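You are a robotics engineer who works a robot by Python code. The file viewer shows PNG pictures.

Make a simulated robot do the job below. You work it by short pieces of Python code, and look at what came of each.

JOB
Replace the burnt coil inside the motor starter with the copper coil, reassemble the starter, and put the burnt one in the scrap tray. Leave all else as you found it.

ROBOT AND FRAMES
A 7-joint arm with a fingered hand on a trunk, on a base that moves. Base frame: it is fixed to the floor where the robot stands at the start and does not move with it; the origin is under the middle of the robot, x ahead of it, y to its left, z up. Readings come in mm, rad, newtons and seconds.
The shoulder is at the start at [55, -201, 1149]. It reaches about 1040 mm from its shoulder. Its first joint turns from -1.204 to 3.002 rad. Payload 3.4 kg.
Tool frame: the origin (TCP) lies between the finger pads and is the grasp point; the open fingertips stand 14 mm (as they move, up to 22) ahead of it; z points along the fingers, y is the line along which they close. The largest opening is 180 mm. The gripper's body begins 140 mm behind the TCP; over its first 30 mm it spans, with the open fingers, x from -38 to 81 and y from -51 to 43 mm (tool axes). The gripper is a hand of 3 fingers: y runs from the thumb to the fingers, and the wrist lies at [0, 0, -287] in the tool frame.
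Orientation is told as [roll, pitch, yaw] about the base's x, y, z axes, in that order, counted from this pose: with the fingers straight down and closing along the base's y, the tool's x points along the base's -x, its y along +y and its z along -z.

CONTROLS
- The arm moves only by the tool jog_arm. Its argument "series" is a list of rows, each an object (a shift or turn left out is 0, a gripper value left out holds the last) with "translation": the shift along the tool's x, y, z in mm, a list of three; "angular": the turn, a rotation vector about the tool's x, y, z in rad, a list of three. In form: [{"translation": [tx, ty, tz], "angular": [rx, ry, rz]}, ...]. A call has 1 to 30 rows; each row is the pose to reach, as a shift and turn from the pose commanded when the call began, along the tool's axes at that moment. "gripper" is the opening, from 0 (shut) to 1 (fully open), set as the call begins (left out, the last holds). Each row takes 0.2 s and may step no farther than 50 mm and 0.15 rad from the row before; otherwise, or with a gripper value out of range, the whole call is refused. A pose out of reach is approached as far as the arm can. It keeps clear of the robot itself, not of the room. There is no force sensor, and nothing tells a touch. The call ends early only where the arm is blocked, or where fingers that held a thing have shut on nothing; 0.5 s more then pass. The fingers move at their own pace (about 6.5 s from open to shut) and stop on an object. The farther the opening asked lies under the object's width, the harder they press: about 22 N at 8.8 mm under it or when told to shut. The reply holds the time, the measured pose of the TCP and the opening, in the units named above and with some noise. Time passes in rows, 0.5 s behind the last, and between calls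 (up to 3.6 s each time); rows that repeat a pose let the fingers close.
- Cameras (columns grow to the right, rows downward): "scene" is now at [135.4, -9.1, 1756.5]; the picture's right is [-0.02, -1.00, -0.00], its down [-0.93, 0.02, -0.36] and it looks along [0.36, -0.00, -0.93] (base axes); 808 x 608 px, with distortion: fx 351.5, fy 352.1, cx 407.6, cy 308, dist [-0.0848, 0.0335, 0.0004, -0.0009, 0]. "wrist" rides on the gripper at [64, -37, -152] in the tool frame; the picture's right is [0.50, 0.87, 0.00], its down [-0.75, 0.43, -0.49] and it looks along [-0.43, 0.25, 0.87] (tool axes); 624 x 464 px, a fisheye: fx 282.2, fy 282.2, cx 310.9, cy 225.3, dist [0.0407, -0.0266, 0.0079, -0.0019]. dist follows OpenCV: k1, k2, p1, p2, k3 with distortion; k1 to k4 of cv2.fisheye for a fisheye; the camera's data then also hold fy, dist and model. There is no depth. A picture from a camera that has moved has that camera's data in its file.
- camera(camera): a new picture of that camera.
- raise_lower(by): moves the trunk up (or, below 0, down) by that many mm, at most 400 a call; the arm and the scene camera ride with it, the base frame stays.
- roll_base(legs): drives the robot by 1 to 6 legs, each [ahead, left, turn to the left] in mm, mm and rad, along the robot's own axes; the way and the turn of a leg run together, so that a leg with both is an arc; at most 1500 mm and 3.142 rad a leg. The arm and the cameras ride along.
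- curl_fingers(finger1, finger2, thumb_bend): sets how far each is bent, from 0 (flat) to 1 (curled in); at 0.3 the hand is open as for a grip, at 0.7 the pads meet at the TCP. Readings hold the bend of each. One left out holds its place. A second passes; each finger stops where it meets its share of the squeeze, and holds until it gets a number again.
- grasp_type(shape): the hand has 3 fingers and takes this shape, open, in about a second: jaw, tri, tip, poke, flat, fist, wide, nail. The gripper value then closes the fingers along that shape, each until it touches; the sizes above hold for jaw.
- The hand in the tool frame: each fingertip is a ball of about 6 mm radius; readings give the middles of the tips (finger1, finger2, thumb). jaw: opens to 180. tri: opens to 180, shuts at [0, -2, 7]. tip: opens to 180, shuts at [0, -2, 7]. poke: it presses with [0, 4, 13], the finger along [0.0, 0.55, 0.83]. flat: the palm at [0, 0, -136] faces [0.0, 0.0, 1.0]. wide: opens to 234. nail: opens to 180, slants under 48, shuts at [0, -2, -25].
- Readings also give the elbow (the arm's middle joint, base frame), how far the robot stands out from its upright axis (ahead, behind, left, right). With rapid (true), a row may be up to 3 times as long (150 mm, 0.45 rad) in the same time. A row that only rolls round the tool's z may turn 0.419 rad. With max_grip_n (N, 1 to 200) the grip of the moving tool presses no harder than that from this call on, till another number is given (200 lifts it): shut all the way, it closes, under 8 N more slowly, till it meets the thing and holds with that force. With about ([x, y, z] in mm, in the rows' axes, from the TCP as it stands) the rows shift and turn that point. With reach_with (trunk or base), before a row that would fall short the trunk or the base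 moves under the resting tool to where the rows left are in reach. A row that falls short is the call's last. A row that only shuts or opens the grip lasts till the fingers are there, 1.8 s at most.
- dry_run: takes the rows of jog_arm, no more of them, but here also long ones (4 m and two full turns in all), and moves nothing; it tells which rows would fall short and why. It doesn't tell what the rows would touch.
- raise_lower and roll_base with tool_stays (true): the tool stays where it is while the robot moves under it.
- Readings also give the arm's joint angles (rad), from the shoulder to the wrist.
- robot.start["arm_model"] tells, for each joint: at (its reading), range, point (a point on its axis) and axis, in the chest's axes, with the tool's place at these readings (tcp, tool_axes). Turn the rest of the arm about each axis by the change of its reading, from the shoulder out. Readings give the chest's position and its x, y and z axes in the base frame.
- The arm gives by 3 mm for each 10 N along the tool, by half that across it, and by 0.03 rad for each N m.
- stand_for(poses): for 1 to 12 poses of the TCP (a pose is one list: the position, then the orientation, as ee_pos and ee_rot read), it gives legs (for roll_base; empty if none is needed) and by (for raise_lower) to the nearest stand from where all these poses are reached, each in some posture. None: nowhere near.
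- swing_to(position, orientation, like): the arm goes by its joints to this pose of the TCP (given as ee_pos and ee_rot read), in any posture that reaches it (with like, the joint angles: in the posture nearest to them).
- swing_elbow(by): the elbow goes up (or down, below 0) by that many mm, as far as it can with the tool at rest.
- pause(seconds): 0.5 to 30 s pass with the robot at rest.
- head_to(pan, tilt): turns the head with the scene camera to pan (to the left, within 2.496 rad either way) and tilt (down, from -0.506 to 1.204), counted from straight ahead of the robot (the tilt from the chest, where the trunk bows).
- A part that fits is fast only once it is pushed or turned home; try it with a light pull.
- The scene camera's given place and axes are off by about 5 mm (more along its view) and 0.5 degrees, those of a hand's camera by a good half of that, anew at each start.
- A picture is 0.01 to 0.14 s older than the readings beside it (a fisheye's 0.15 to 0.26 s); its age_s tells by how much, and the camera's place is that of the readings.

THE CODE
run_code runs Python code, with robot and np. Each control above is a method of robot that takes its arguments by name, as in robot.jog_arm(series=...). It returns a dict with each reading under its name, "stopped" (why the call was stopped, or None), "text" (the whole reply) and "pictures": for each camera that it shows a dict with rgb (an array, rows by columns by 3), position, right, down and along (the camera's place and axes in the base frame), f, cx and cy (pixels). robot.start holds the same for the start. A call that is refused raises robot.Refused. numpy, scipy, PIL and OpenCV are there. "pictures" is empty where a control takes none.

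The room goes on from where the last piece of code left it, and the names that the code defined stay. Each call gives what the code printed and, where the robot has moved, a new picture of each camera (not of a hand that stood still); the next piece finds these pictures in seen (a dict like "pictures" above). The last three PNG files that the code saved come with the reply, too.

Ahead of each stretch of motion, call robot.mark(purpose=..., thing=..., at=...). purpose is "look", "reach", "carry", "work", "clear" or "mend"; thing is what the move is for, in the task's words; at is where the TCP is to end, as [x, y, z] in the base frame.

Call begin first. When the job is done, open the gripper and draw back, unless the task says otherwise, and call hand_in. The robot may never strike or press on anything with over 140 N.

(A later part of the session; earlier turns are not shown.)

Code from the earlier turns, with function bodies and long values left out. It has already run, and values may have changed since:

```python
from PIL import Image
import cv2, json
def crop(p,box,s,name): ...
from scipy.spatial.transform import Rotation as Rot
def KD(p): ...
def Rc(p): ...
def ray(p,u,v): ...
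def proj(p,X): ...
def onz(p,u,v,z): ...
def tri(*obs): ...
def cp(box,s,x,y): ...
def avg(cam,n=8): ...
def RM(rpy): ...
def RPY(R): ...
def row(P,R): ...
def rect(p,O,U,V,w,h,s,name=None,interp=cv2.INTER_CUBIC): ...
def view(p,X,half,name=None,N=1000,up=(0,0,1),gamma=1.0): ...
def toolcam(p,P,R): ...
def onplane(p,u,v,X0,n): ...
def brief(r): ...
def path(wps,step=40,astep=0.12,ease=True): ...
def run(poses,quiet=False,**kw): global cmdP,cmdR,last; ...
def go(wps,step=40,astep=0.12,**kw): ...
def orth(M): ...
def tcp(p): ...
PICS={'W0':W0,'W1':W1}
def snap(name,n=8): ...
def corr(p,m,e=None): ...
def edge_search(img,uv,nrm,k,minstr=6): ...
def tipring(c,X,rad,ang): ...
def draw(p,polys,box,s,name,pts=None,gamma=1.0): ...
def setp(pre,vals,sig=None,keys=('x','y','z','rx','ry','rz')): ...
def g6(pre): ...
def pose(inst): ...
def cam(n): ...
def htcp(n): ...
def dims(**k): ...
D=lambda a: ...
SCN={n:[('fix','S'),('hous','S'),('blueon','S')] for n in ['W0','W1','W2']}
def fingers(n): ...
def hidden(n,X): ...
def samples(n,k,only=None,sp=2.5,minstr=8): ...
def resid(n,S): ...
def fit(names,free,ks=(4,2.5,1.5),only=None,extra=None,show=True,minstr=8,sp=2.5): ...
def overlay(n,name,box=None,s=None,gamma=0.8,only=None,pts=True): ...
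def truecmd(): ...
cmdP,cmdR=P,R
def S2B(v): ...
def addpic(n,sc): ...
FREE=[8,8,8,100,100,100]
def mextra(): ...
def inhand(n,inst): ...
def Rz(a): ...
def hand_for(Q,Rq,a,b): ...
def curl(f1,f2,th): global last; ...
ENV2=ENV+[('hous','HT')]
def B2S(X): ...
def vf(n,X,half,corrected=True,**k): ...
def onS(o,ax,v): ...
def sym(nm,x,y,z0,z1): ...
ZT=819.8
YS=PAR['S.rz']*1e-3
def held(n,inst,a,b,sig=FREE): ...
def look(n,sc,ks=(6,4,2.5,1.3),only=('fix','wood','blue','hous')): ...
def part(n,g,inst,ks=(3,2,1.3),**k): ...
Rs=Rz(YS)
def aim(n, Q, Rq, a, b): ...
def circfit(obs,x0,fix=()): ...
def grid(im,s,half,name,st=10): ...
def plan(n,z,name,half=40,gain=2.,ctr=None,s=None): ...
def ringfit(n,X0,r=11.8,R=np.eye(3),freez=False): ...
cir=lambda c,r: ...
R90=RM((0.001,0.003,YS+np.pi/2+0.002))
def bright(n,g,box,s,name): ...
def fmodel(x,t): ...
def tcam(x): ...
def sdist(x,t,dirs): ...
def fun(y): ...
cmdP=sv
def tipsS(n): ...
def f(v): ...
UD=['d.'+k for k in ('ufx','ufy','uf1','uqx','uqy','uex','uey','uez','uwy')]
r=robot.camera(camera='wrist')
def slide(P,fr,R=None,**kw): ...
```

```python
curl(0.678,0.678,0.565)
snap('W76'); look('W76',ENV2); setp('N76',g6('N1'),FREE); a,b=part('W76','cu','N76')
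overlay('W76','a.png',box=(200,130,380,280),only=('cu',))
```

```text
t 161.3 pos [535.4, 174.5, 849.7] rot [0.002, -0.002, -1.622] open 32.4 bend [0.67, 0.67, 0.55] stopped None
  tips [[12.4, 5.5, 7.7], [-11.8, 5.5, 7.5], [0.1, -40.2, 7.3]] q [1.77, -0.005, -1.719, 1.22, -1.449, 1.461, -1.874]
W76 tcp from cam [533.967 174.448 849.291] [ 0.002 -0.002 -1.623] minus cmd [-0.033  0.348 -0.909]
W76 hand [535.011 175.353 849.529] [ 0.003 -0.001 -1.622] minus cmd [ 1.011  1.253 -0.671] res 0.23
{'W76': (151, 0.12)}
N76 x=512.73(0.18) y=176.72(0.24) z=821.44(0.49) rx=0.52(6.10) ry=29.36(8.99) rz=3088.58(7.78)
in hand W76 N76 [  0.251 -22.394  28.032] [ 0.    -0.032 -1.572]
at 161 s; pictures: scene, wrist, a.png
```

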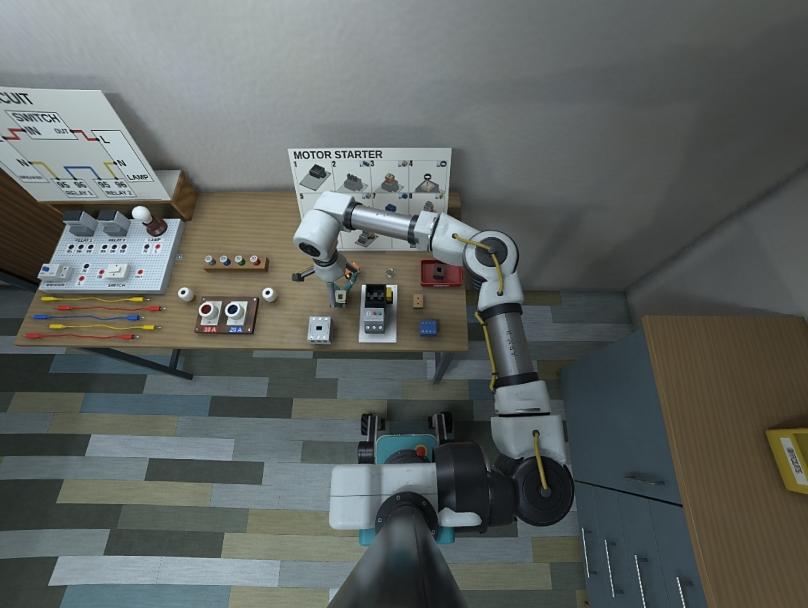

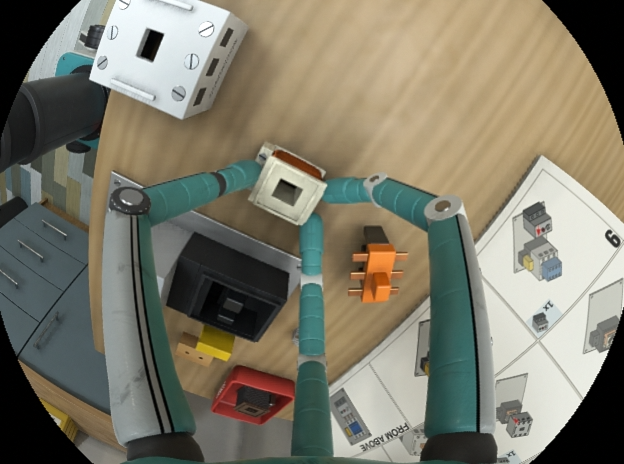

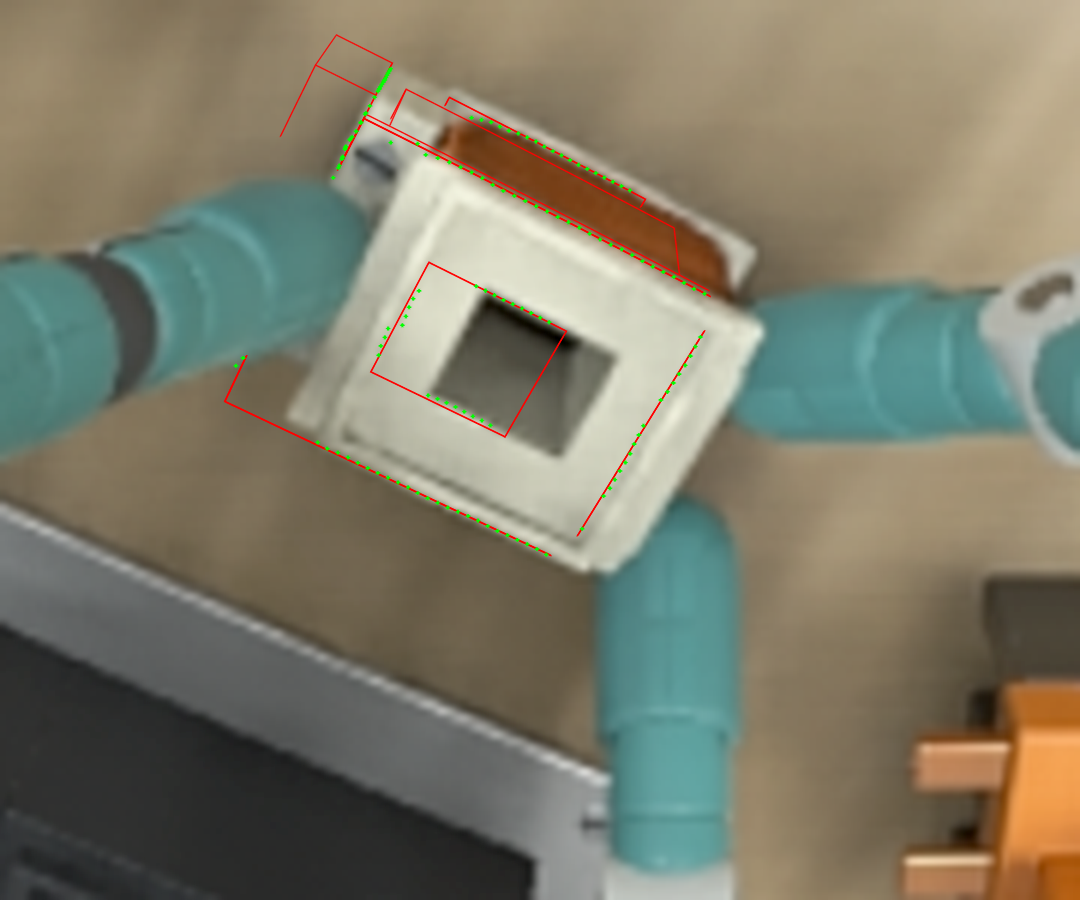

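```python
setp('N76',g6('N1')+[4.5,0,0,0,0,0],FREE); a,b=part('W76','cu','N76')
overlay('W76','a.png',box=(200,130,380,280),only=('cu',))
print(RPY(R90))
```

```text
{'W76': (192, 0.11)}
N76 x=520.20(0.21) y=176.05(0.20) z=820.43(0.45) rx=-2.19(5.27) ry=-22.32(9.39) rz=3104.78(6.46)
in hand W76 N76 [ -0.032 -14.906  29.061] [ 0.     0.02  -1.556]
[0.001 0.003 1.539]
at 161 s; pictures: a.png
```

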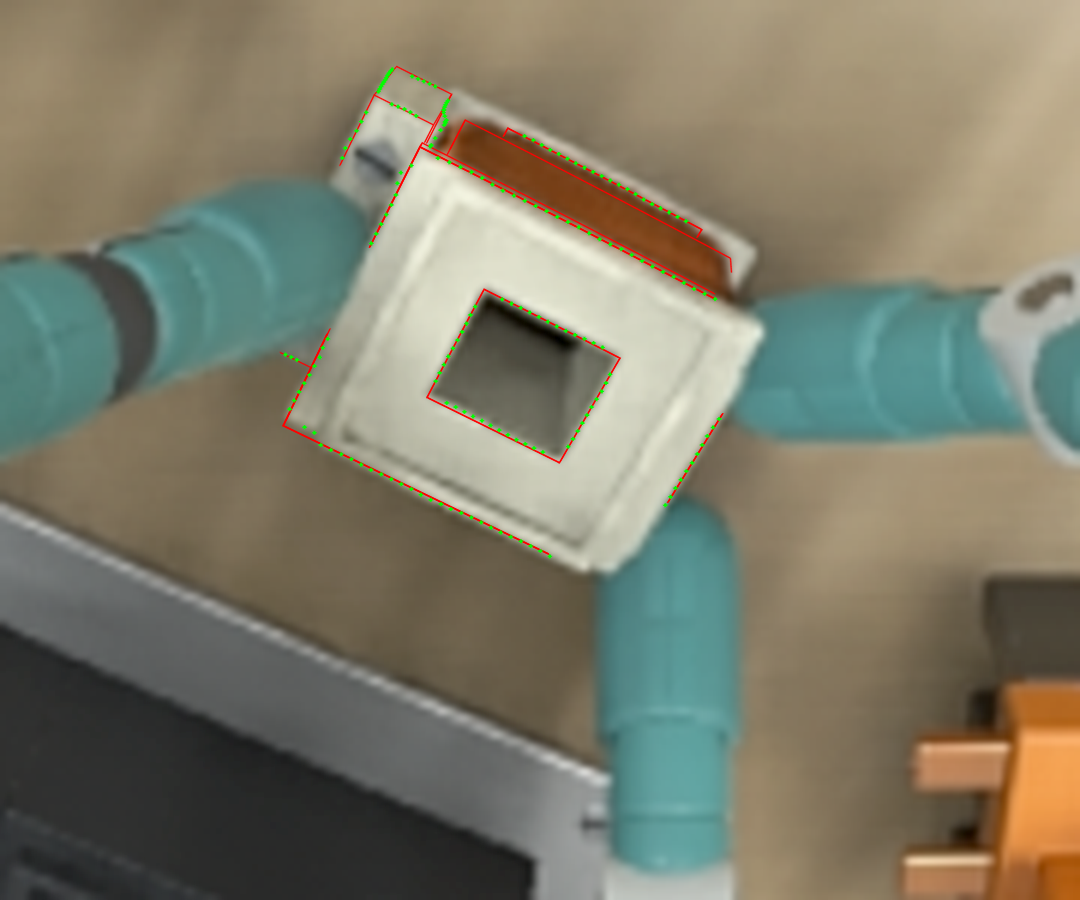

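```python
aC,bC=a,b
Pt=S2B((-15.8,0.0,39))
robot.mark(purpose='carry',thing='copper coil',at=S2B((-15.3,0.3,18)).round(1).tolist())
Ra=cmdR.copy(); P0=cmdP.copy()
ps=[(P0+[0,0,3],Ra),(P0+[0,0,10],Ra)]
N=24; tot=-(4.666-1.530)
w=np.r_[0.4,0.8,np.ones(N-5),0.7,0.35,0.08]; fr=np.cumsum(w)/w.sum(); print(tot/w.sum())
for i,f in enumerate(fr):
    z=np.interp(f,[0,0.3,0.8,1],[P0[2]+14,903,903,Pt[2]]); u=np.clip((f-0.2)/0.75,0,1); u=u*u*(3-2*u)
    P=P0+(Pt-P0)*u; P[2]=z
    ps.append((P,RM([0.005-0.004*f,0.001+0.002*f,4.666+tot*f])))
run(ps)
snap('W77'); look('W77',ENV2); held('W77','N77',aC,bC); a,b=part('W77','cu','N77'); print(B2S(pose('N77')[0]))
overlay('W77','a.png',box=(200,110,400,280),only=('cu',))
```

```text
-0.14702297233942804
t 167.1 pos [503.4, 77.2, 894.6] rot [0.003, -0.003, 1.529] open 32.4 bend [0.67, 0.67, 0.55] stopped None
  tips [[12.0, 6.0, 5.9], [-11.8, 5.5, 7.5], [0.4, -41.0, 6.8]] q [1.991, 0.236, -1.885, 1.562, -1.265, 1.344, 1.285]
  cmd [503.049  76.9   894.565] [0.001 0.003 1.53 ] err [0.351 0.3   0.035]
W77 tcp from cam [501.709  78.928 893.096] [ 0.004 -0.001  1.53 ] minus cmd [-1.34   2.029 -1.469]
W77 hand [503.638  77.262 893.298] [ 0.004 -0.003  1.532] minus cmd [ 0.589  0.362 -1.267] res 0.16
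{'W77': (188, 0.17)}
N77 x=519.48(0.21) y=76.41(0.25) z=863.93(0.48) rx=-62.72(6.25) ry=46.29(8.91) rz=-18.40(7.46)
in hand W77 N77 [  0.316 -15.984  29.296] [-0.067  0.041 -1.554]
[0.634 0.075 8.369]
at 167 s; pictures: scene, wrist, a.png
```

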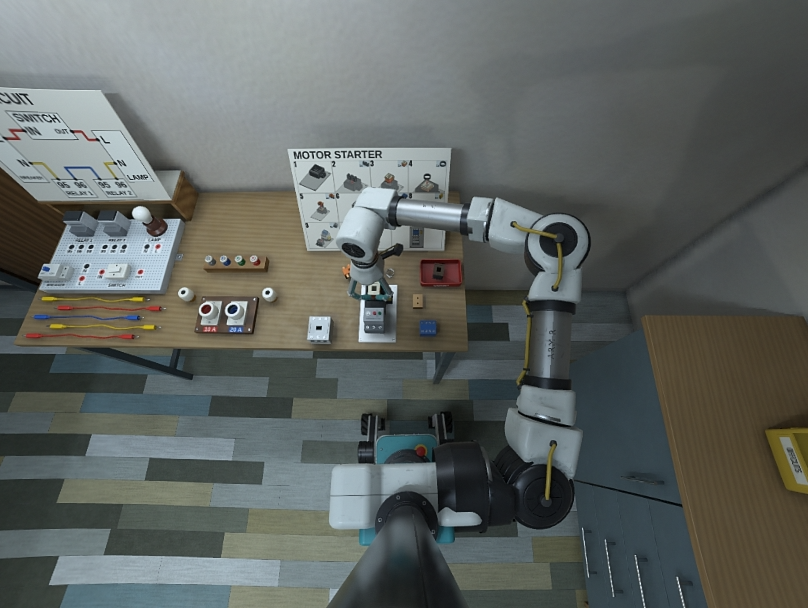

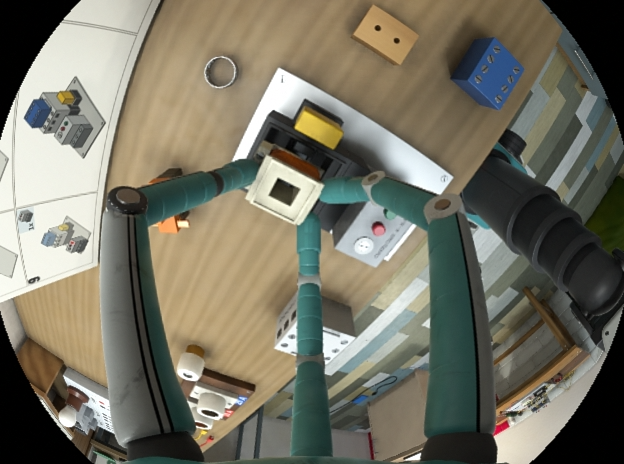

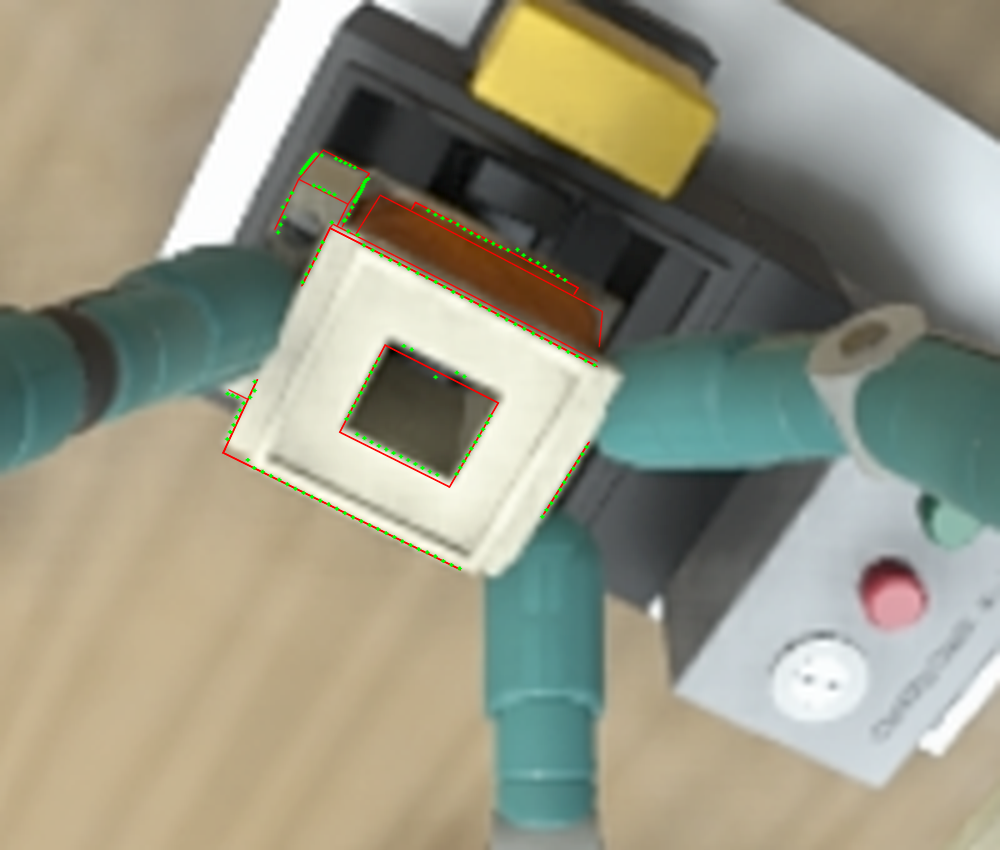

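```python
def edges(n,g,inst,a=None,b=None):
    pass
held('W77','N77o',aC,bC); sv=SCN['W77']; SCN['W77']=list(ENV2)+[('cu','N77o')]
overlay('W77','b.png',box=(240,135,335,232),only=('cu',),gamma=0.6,pts=False); SCN['W77']=sv
overlay('W76','a.png',box=(240,135,335,232),only=('cu',),gamma=0.8,pts=False)
im=(255*(PICS['W77']['rgb']/255.)**0.55).astype(np.uint8); crop(im,(240,125,335,205),12,'c.png')
```

```text
at 167 s; pictures: b.png, a.png, c.png
```

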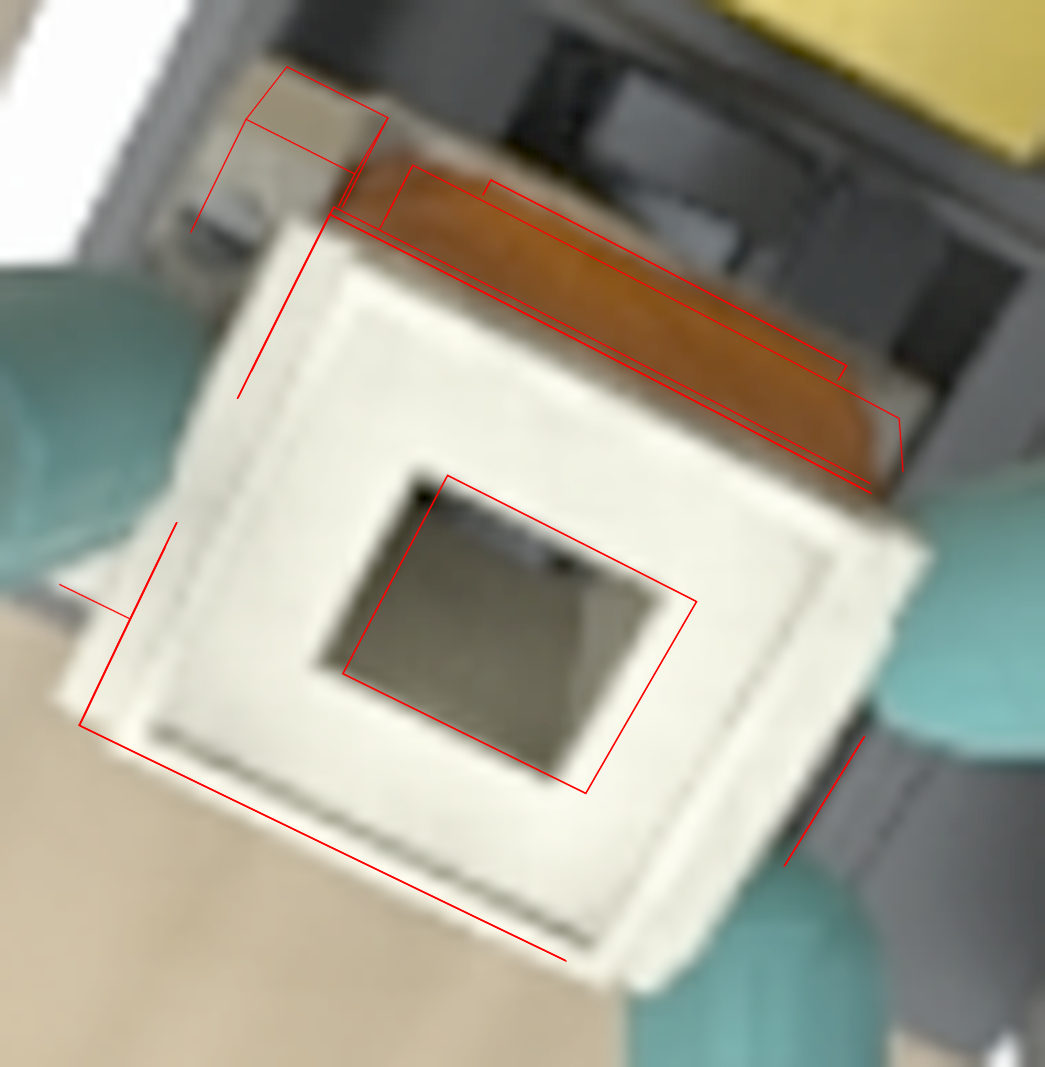

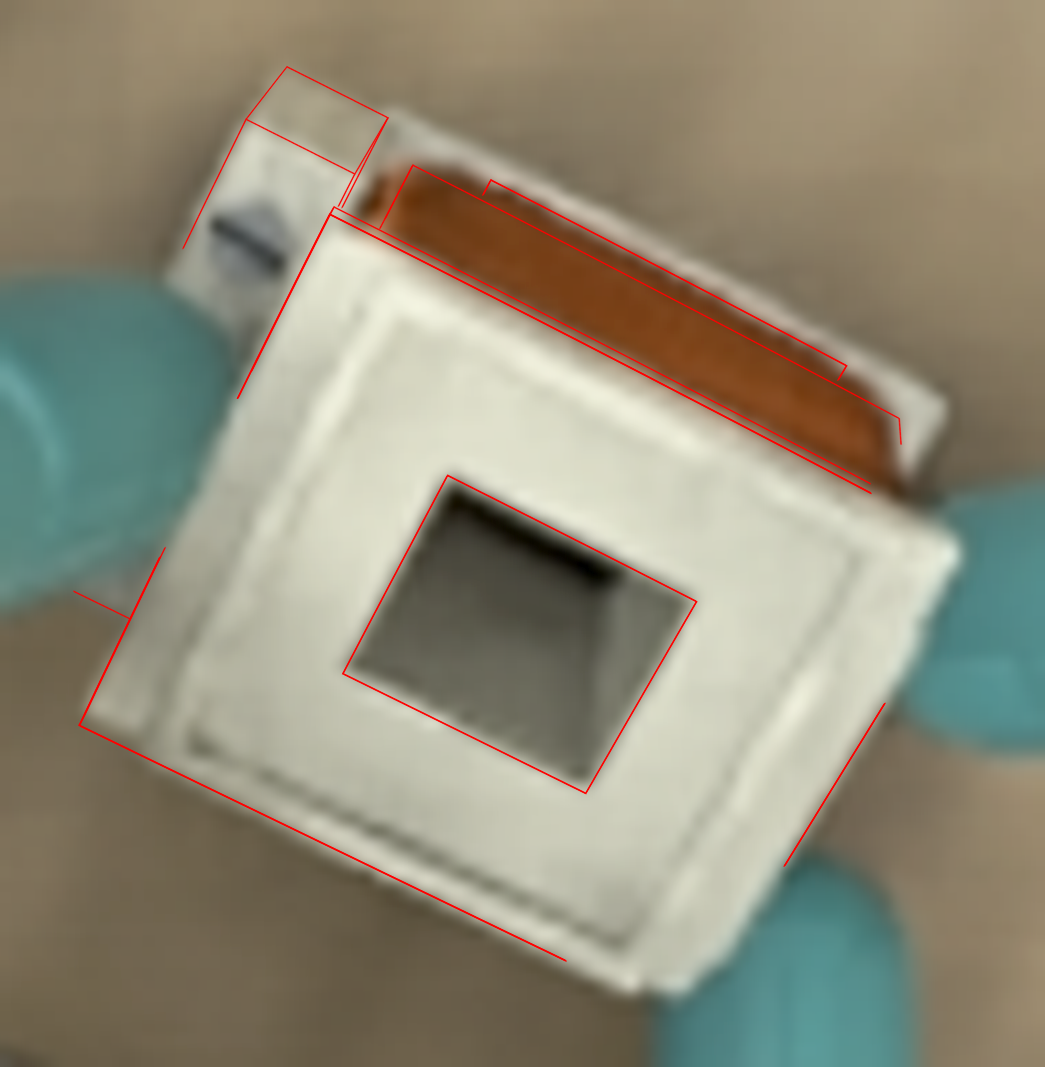

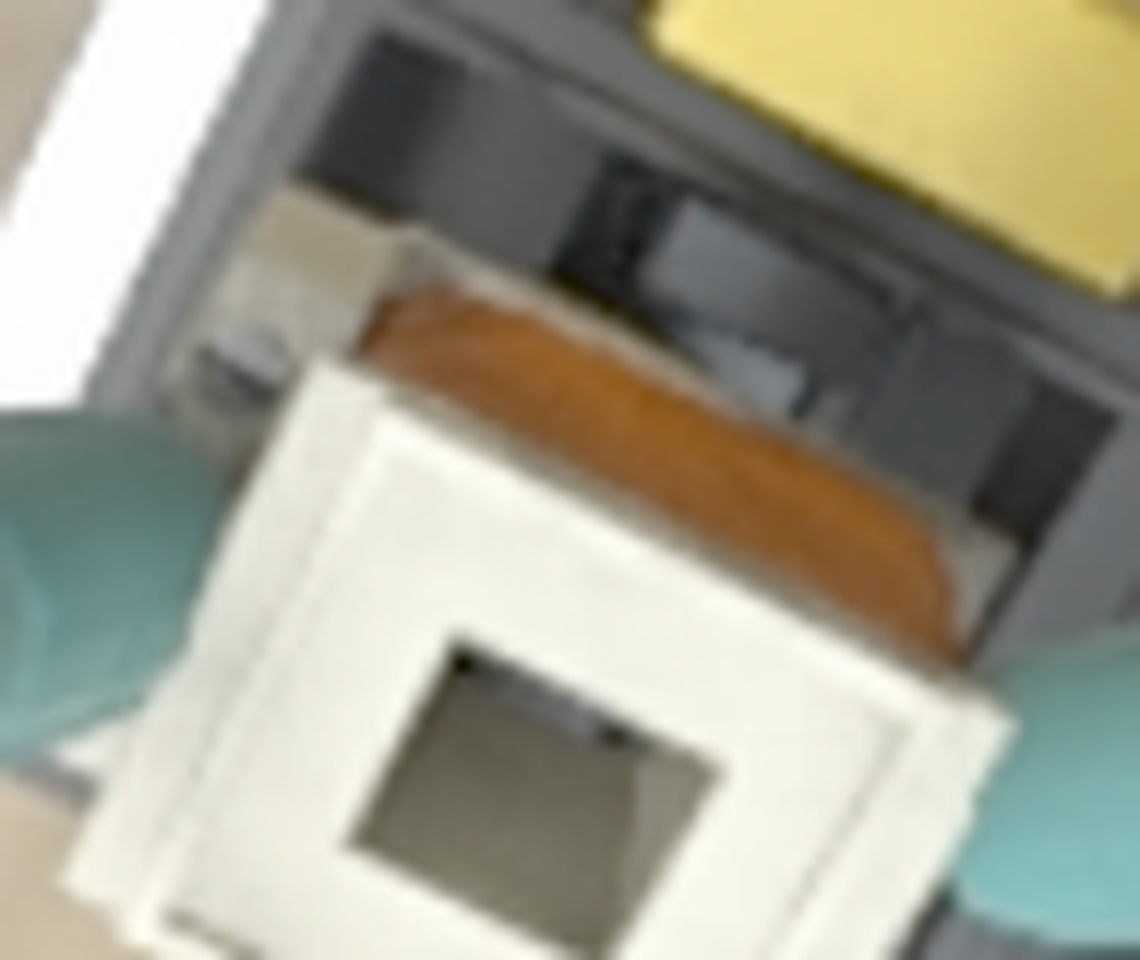

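```python
Ph,Rh=htcp('W77')
aC=np.array([0.3,-16.3,29.3]); bC=Rh.T@Rot.from_euler('zyx',[-0.019,0.025,-0.02]).as_matrix()
P,R=aim('W77',S2B((0.3,0.15,-0.8)),Rs,aC,bC); P[2]-=0.9
print(P,RPY(R))
Pm=P.copy(); Pm[2]=cmdP[2]-2
run([(Pm,R),(P+[0,0,4],R),(P+[0,0,1.2],R),(P+[0,0,0.2],R),(P,R)])
snap('W78'); look('W78',ENV2); held('W78','N78',aC,bC); print('pred',B2S(pose('N78')[0])); a,b=part('W78','cu','N78'); print(B2S(pose('N78')[0]))
plan('W77',-2.4,'a.png',gain=2.5); plan('W78',-1.5,'b.png',gain=2.5); tipsS('W78')
```

```text
[501.677  76.65  884.099] [-0.023 -0.018  1.515]
t 168.3 pos [501.5, 76.2, 883.7] rot [-0.018, -0.021, 1.512] open 32.4 bend [0.67, 0.67, 0.55] stopped None
  tips [[12.0, 6.0, 5.9], [-11.8, 5.5, 7.5], [0.4, -41.0, 6.8]] q [1.986, 0.251, -1.894, 1.6, -1.299, 1.304, 1.33]
  cmd [501.677  76.65  884.099] [-0.023 -0.018  1.515] err [-0.177 -0.45  -0.399]
W78 tcp from cam [501.116  78.214 884.384] [-0.02  -0.02   1.511] minus cmd [-0.561  1.564  0.285]
W78 hand [501.781  76.704 884.048] [-0.019 -0.021  1.513] minus cmd [ 0.105  0.054 -0.051] res 0.15
pred [-0.191 -0.321 -0.495]
{'W78': (181, 0.18)}
N78 x=518.47(0.28) y=76.02(0.25) z=855.11(0.48) rx=-44.68(6.21) ry=18.08(11.80) rz=-46.23(8.55)
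in hand W78 N78 [  0.332 -16.132  29.26 ] [-0.067  0.036 -1.56 ]
[-0.361 -0.351 -0.459]
TCP in S [-17.06   -0.239  28.483] tips [[-23.2, -12.0, 22.2], [-22.1, 11.8, 21.1], [24.0, -1.5, 22.5]]
at 168 s; pictures: scene, wrist, a.png, b.png
```

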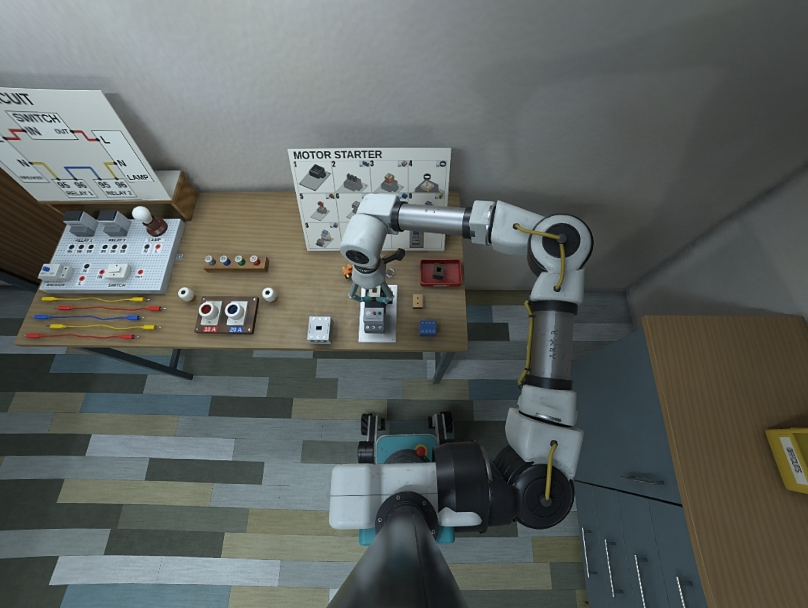

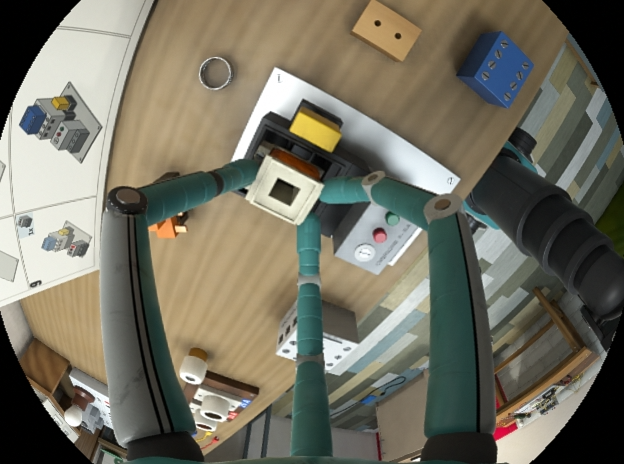

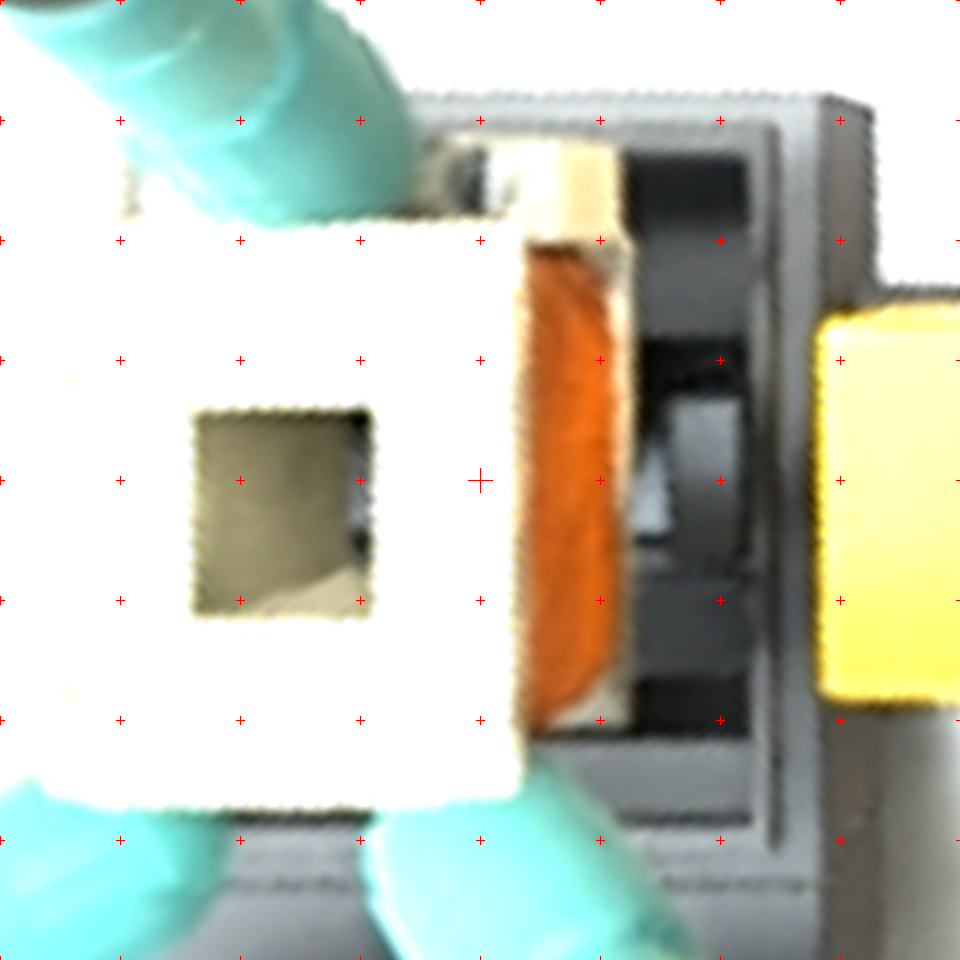

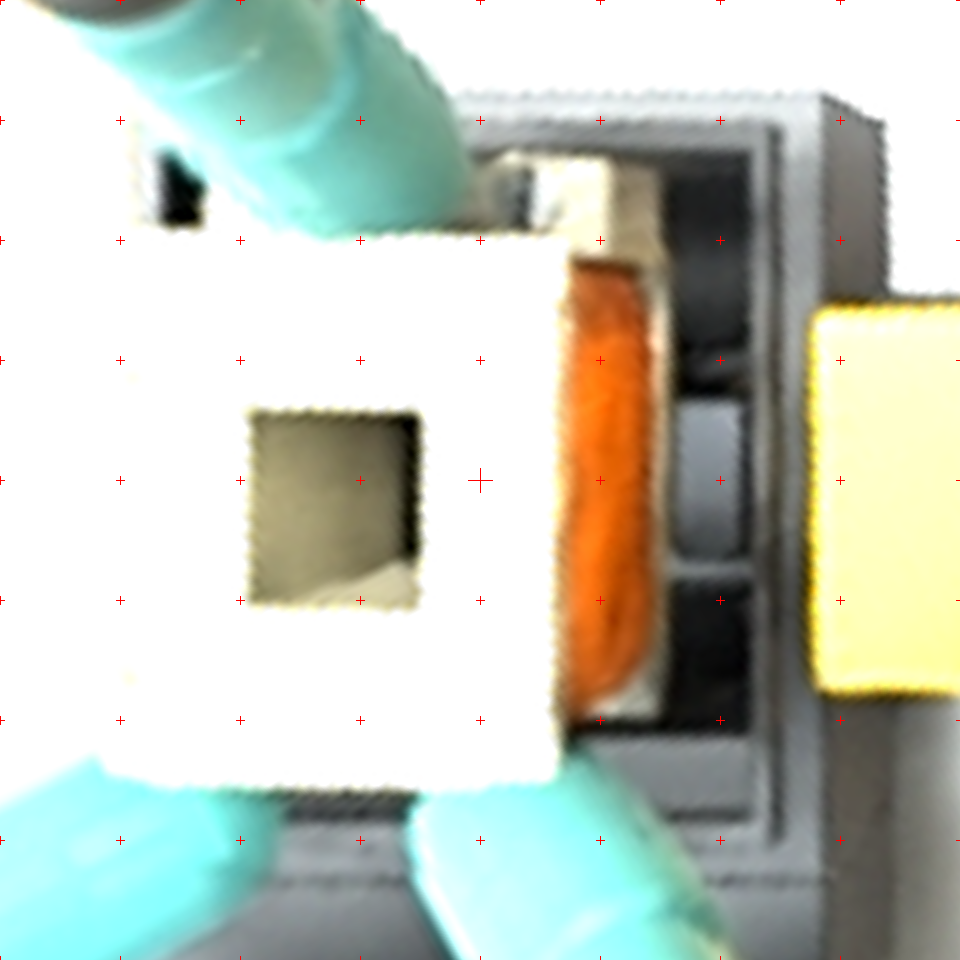

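```python
R=Rz(0.012)@Rot.from_rotvec([0.008,-0.004,0]).as_matrix()@cmdR
Q=cmdP+cmdR@aC+Rs@[0.5,0.35,0]; P=Q-R@aC
run([(P+[0,0,-0.3],R),(P+[0,0,-1.5],R),(P+[0,0,-3],R),(P+[0,0,-4.5],R),(P+[0,0,-5.3],R),(P+[0,0,-5.5],R)])
snap('W79'); look('W79',ENV2); held('W79','N79',aC,bC); print('pred',B2S(pose('N79')[0])); a,b=part('W79','cu','N79'); print(B2S(pose('N79')[0]))
plan('W79',-2.4,'b.png',gain=2.); tipsS('W79')
```

```text
t 170.0 pos [501.8, 77.4, 877.5] rot [-0.027, -0.031, 1.525] open 31.8 bend [0.67, 0.67, 0.55] stopped None
  tips [[11.2, 4.7, 6.5], [-11.2, 5.2, 7.0], [-0.2, -40.3, 7.6]] q [1.977, 0.258, -1.895, 1.613, -1.316, 1.285, 1.328]
  cmd [502.068  76.547 878.536] [-0.027 -0.026  1.527] err [-0.268  0.853 -1.036]
W79 tcp from cam [501.923  77.198 877.89 ] [-0.028 -0.028  1.523] minus cmd [-0.145  0.651 -0.646]
W79 hand [502.332  77.063 877.339] [-0.028 -0.031  1.524] minus cmd [ 0.264  0.516 -1.197] res 0.16
pred [ 0.602  0.53  -7.051]
{'W79': (137, 0.11)}
N79 x=520.55(0.34) y=75.22(0.46) z=850.21(0.58) rx=-67.31(10.43) ry=-28.23(13.60) rz=-51.83(8.06)
in hand W79 N79 [  1.845 -17.517  27.584] [-0.097 -0.004 -1.573]
[ 1.75  -1.083 -5.351]
TCP in S [-16.522   0.139  21.774] tips [[-21.2, -10.8, 14.8], [-21.4, 11.6, 15.0], [24.0, 0.0, 15.3]]
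at 170 s; pictures: scene, wrist, b.png
```

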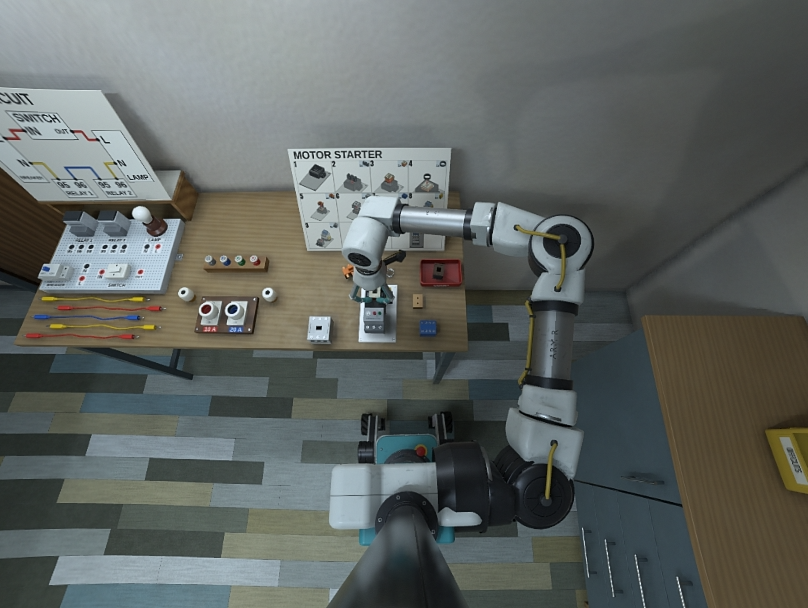

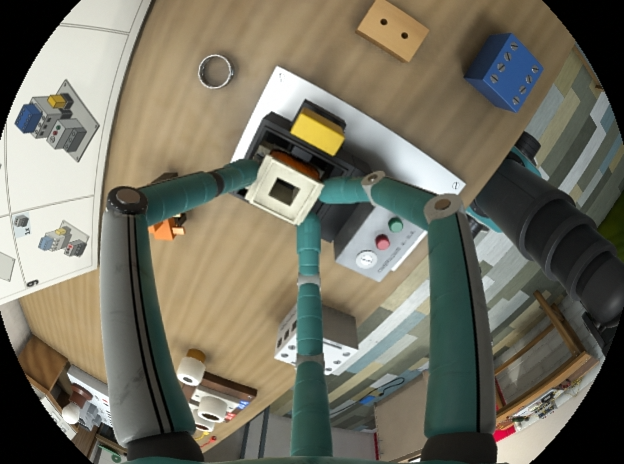

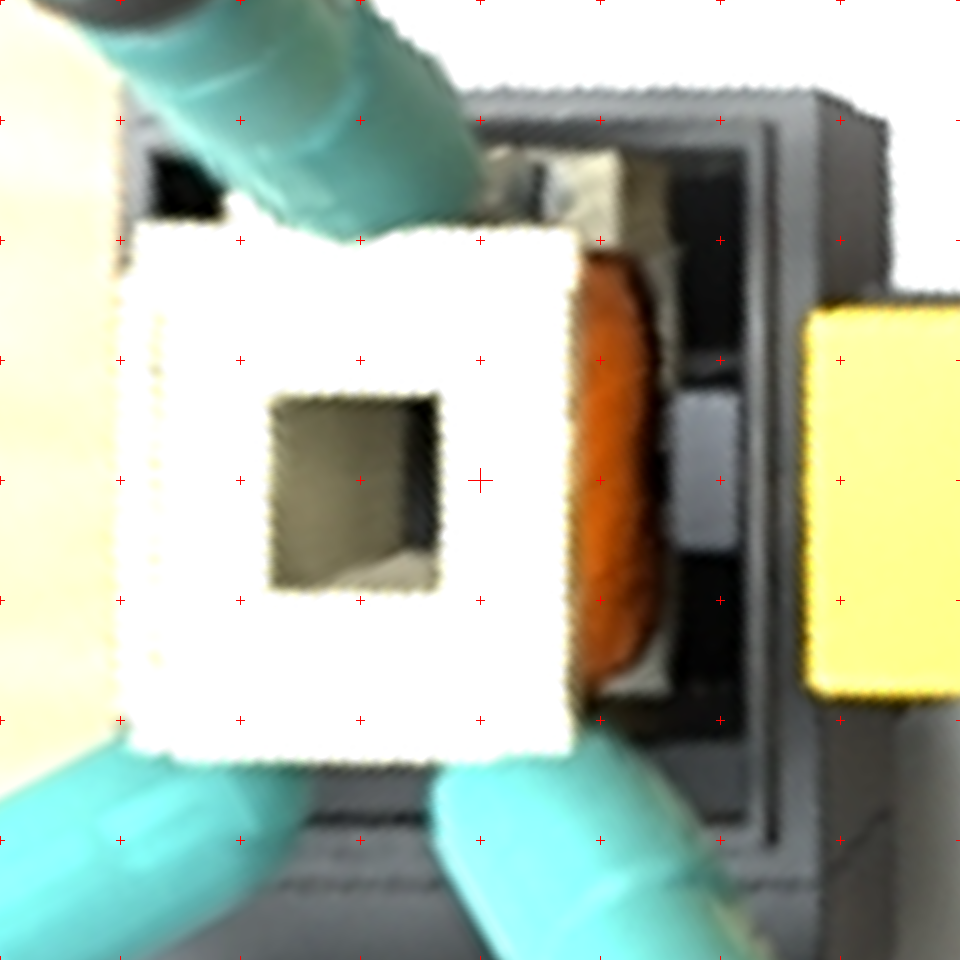

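```python
d=np.abs(PICS['W79']['rgb'][165:225,255:315].astype(float)-PICS['W78']['rgb'][165:225,255:315]).mean()
print(d,cv2.phaseCorrelate(PICS['W78']['rgb'][172:212,263:303,1].astype(np.float32),PICS['W79']['rgb'][172:212,263:303,1].astype(np.float32)))
slide(cmdP+Rs@[-0.6,-0.3,-3.0],[.4,.8,1])
robot.mark(purpose='clear',thing='copper coil',at=(cmdP+[0,0,20]).round(1).tolist())
curl(0.635,0.635,0.515)
snap('W80'); look('W80',ENV2); tipsS('W80')
setp('N80',[*S2B((0,0.3,-17.5)),0,0,YS*1e3],FREE); part('W80','cu','N80'); print(B2S(pose('N80')[0]))
overlay('W80','a.png',box=(200,110,400,280),only=('cu',))
```

```text
9.415462962962962 ((-0.16991437279671473, -0.03025167118105898), 0.9653316041827202)
t 171.1 pos [500.7, 76.0, 875.5] rot [-0.027, -0.031, 1.525] open 31.8 bend [0.67, 0.67, 0.55] stopped None
  tips [[11.2, 4.7, 6.5], [-11.2, 5.2, 7.0], [-0.2, -40.3, 7.6]] q [1.974, 0.26, -1.899, 1.616, -1.321, 1.281, 1.33]
  cmd [501.458  76.268 875.536] [-0.027 -0.026  1.527] err [-0.758 -0.268 -0.036]
t 172.1 pos [500.7, 76.1, 875.8] rot [-0.028, -0.029, 1.523] open 48.2 bend [0.63, 0.63, 0.51] stopped None
  tips [[19.2, 10.6, 6.8], [-19.8, 10.7, 6.9], [0.4, -50.3, 7.3]] q [1.974, 0.26, -1.897, 1.616, -1.321, 1.281, 1.332]
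W80 tcp from cam [500.218  76.645 874.698] [-0.028 -0.032  1.524] minus cmd [-1.24   0.378 -0.838]
W80 hand [501.803  75.909 874.385] [-0.029 -0.032  1.524] minus cmd [ 0.345 -0.359 -1.151] res 0.16
TCP in S [-17.011  -1.033  18.82 ] tips [[-27.6, -19.9, 11.1], [-27.3, 19.1, 12.3], [33.5, -1.9, 13.0]]
{'W80': (152, 0.09)}
N80 x=518.14(0.63) y=76.53(0.57) z=835.97(0.69) rx=-43.77(12.66) ry=18.09(23.47) rz=-24.73(8.78)
in hand W80 N80 [ -0.163 -15.181  38.889] [-0.075  0.046 -1.55 ]
[ -0.706   0.15  -19.593]
at 172 s; pictures: scene, wrist, a.png
```

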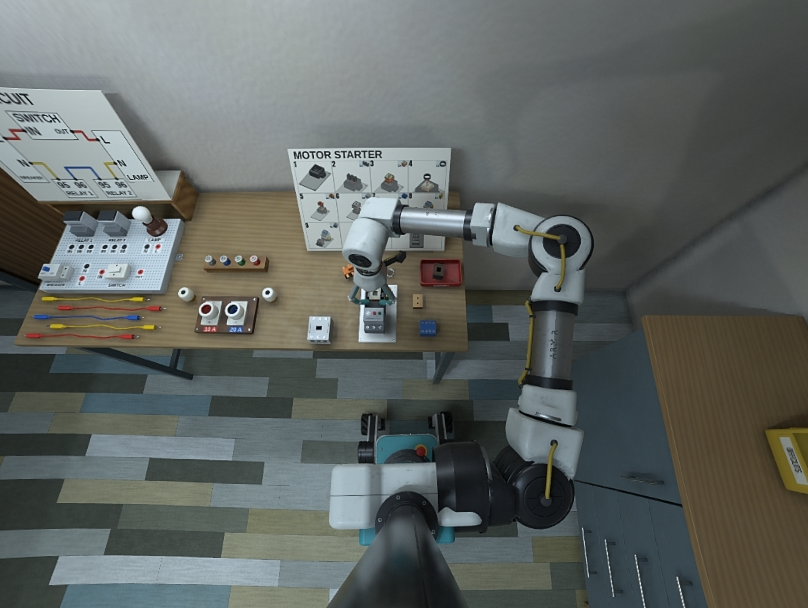

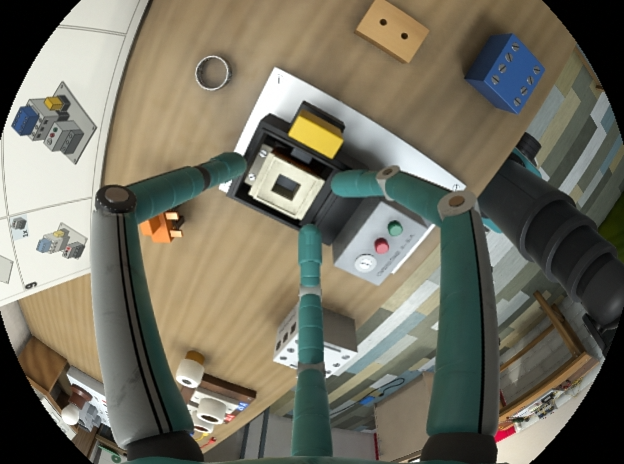

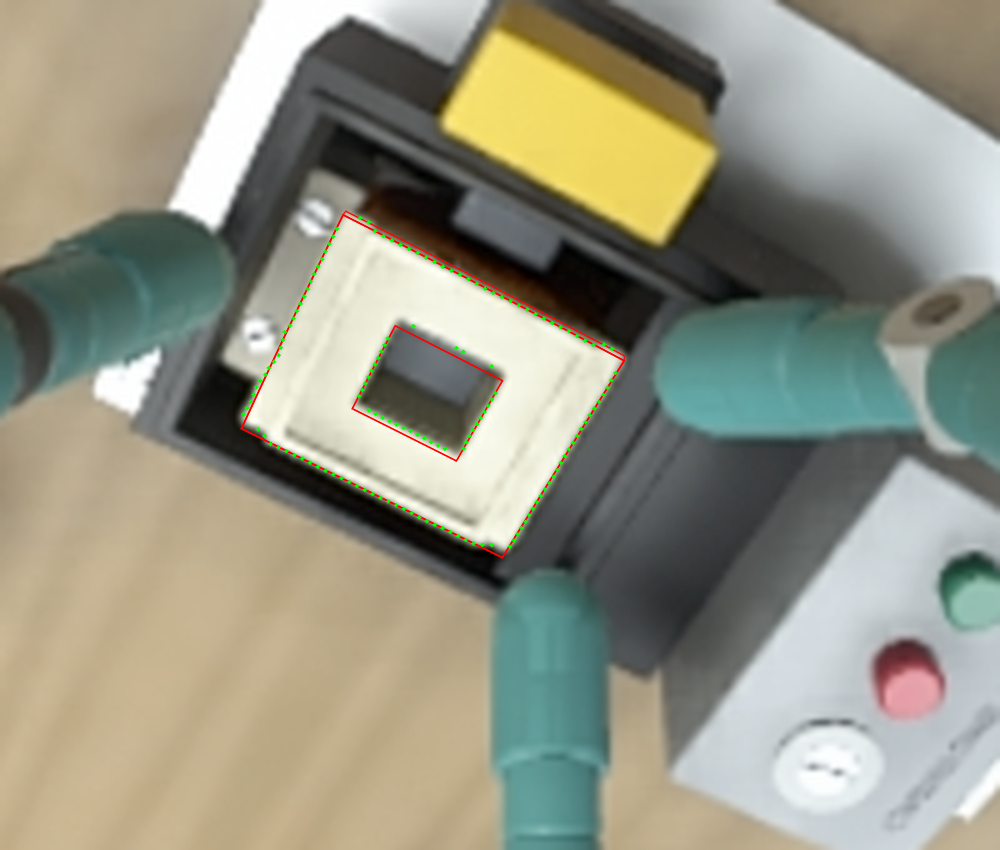

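```python
for k in list(PICS):
    if k.startswith('W') and 'cmd' in PICS[k] and k[1:].isdigit() and 24<int(k[1:])<52: print(k,B2S(PICS[k]['cmd'][0]).round(0),RPY(PICS[k]['cmd'][1])[2].round(2),PICS[k]['r'].get('opening'),end=' | ')
plan('W80',9.1,'a.png',gain=1.05)
print()
for n in ('W77','W78','W79','W80'): print(ringfit(n,np.array([599.6,36.2,ZT+8.8])))
bright('W80',1.2,(185,45,245,100),14,'c.png')
```

```text
W25 [-2.  1. 43.] 1.54 26.9 | W26 [-1.  1. 25.] 1.54 26.9 | W27 [-2. -0. 27.] 1.54 36.4 | W28 [-1.  0. 27.] 1.54 20.9 | W29 [-1.  0. 46.] 1.54 19.1 | W30 [ 2. -3. 39.] 1.54 19.1 | W31 [ 85. -37. -17.] 1.54 18.6 | W32 [ 85. -37.  13.] 1.54 44.2 | W33 [-19.   0.  28.] 1.54 89.2 | W34 [-19.   1.  18.] 1.54 89.2 | W35 [-19.   1.  18.] 1.54 43.9 | W36 [-19.   1.  19.] 1.54 42.7 | W37 [-19.   1.  24.] 1.54 43.9 | W38 [-19.   1.  19.] 1.54 26.1 | W39 [-19.   1.  17.] 1.54 42.5 | W40 [-19.   1.  17.] 1.54 32.8 | W41 [-18.   1.  47.] 1.54 31.3 | W42 [-19.   0.  23.] 1.54 39.7 | W43 [-18.   1.  19.] 1.54 38.7 | W44 [-18.   1.  19.] 1.54 33.8 | W45 [-18.   1.  61.] 1.54 28.3 | W46 [-18.   1.  15.] 1.54 38.2 | W47 [-17.   1.  18.] 1.54 32.2 | W48 [-17.   1.  22.] 1.54 29.9 | W49 [-17.   1.  22.] 1.54 29.9 | W50 [  0. -15.  24.] 3.11 34.6 | W51 [ -1. -15.  16.] 3.11 31.3 | 
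[599.833  36.274 828.6  ]
[599.805  36.202 828.6  ]
[599.882  36.253 828.6  ]
[599.897  36.261 828.6  ]
at 172 s; pictures: a.png, c.png
```

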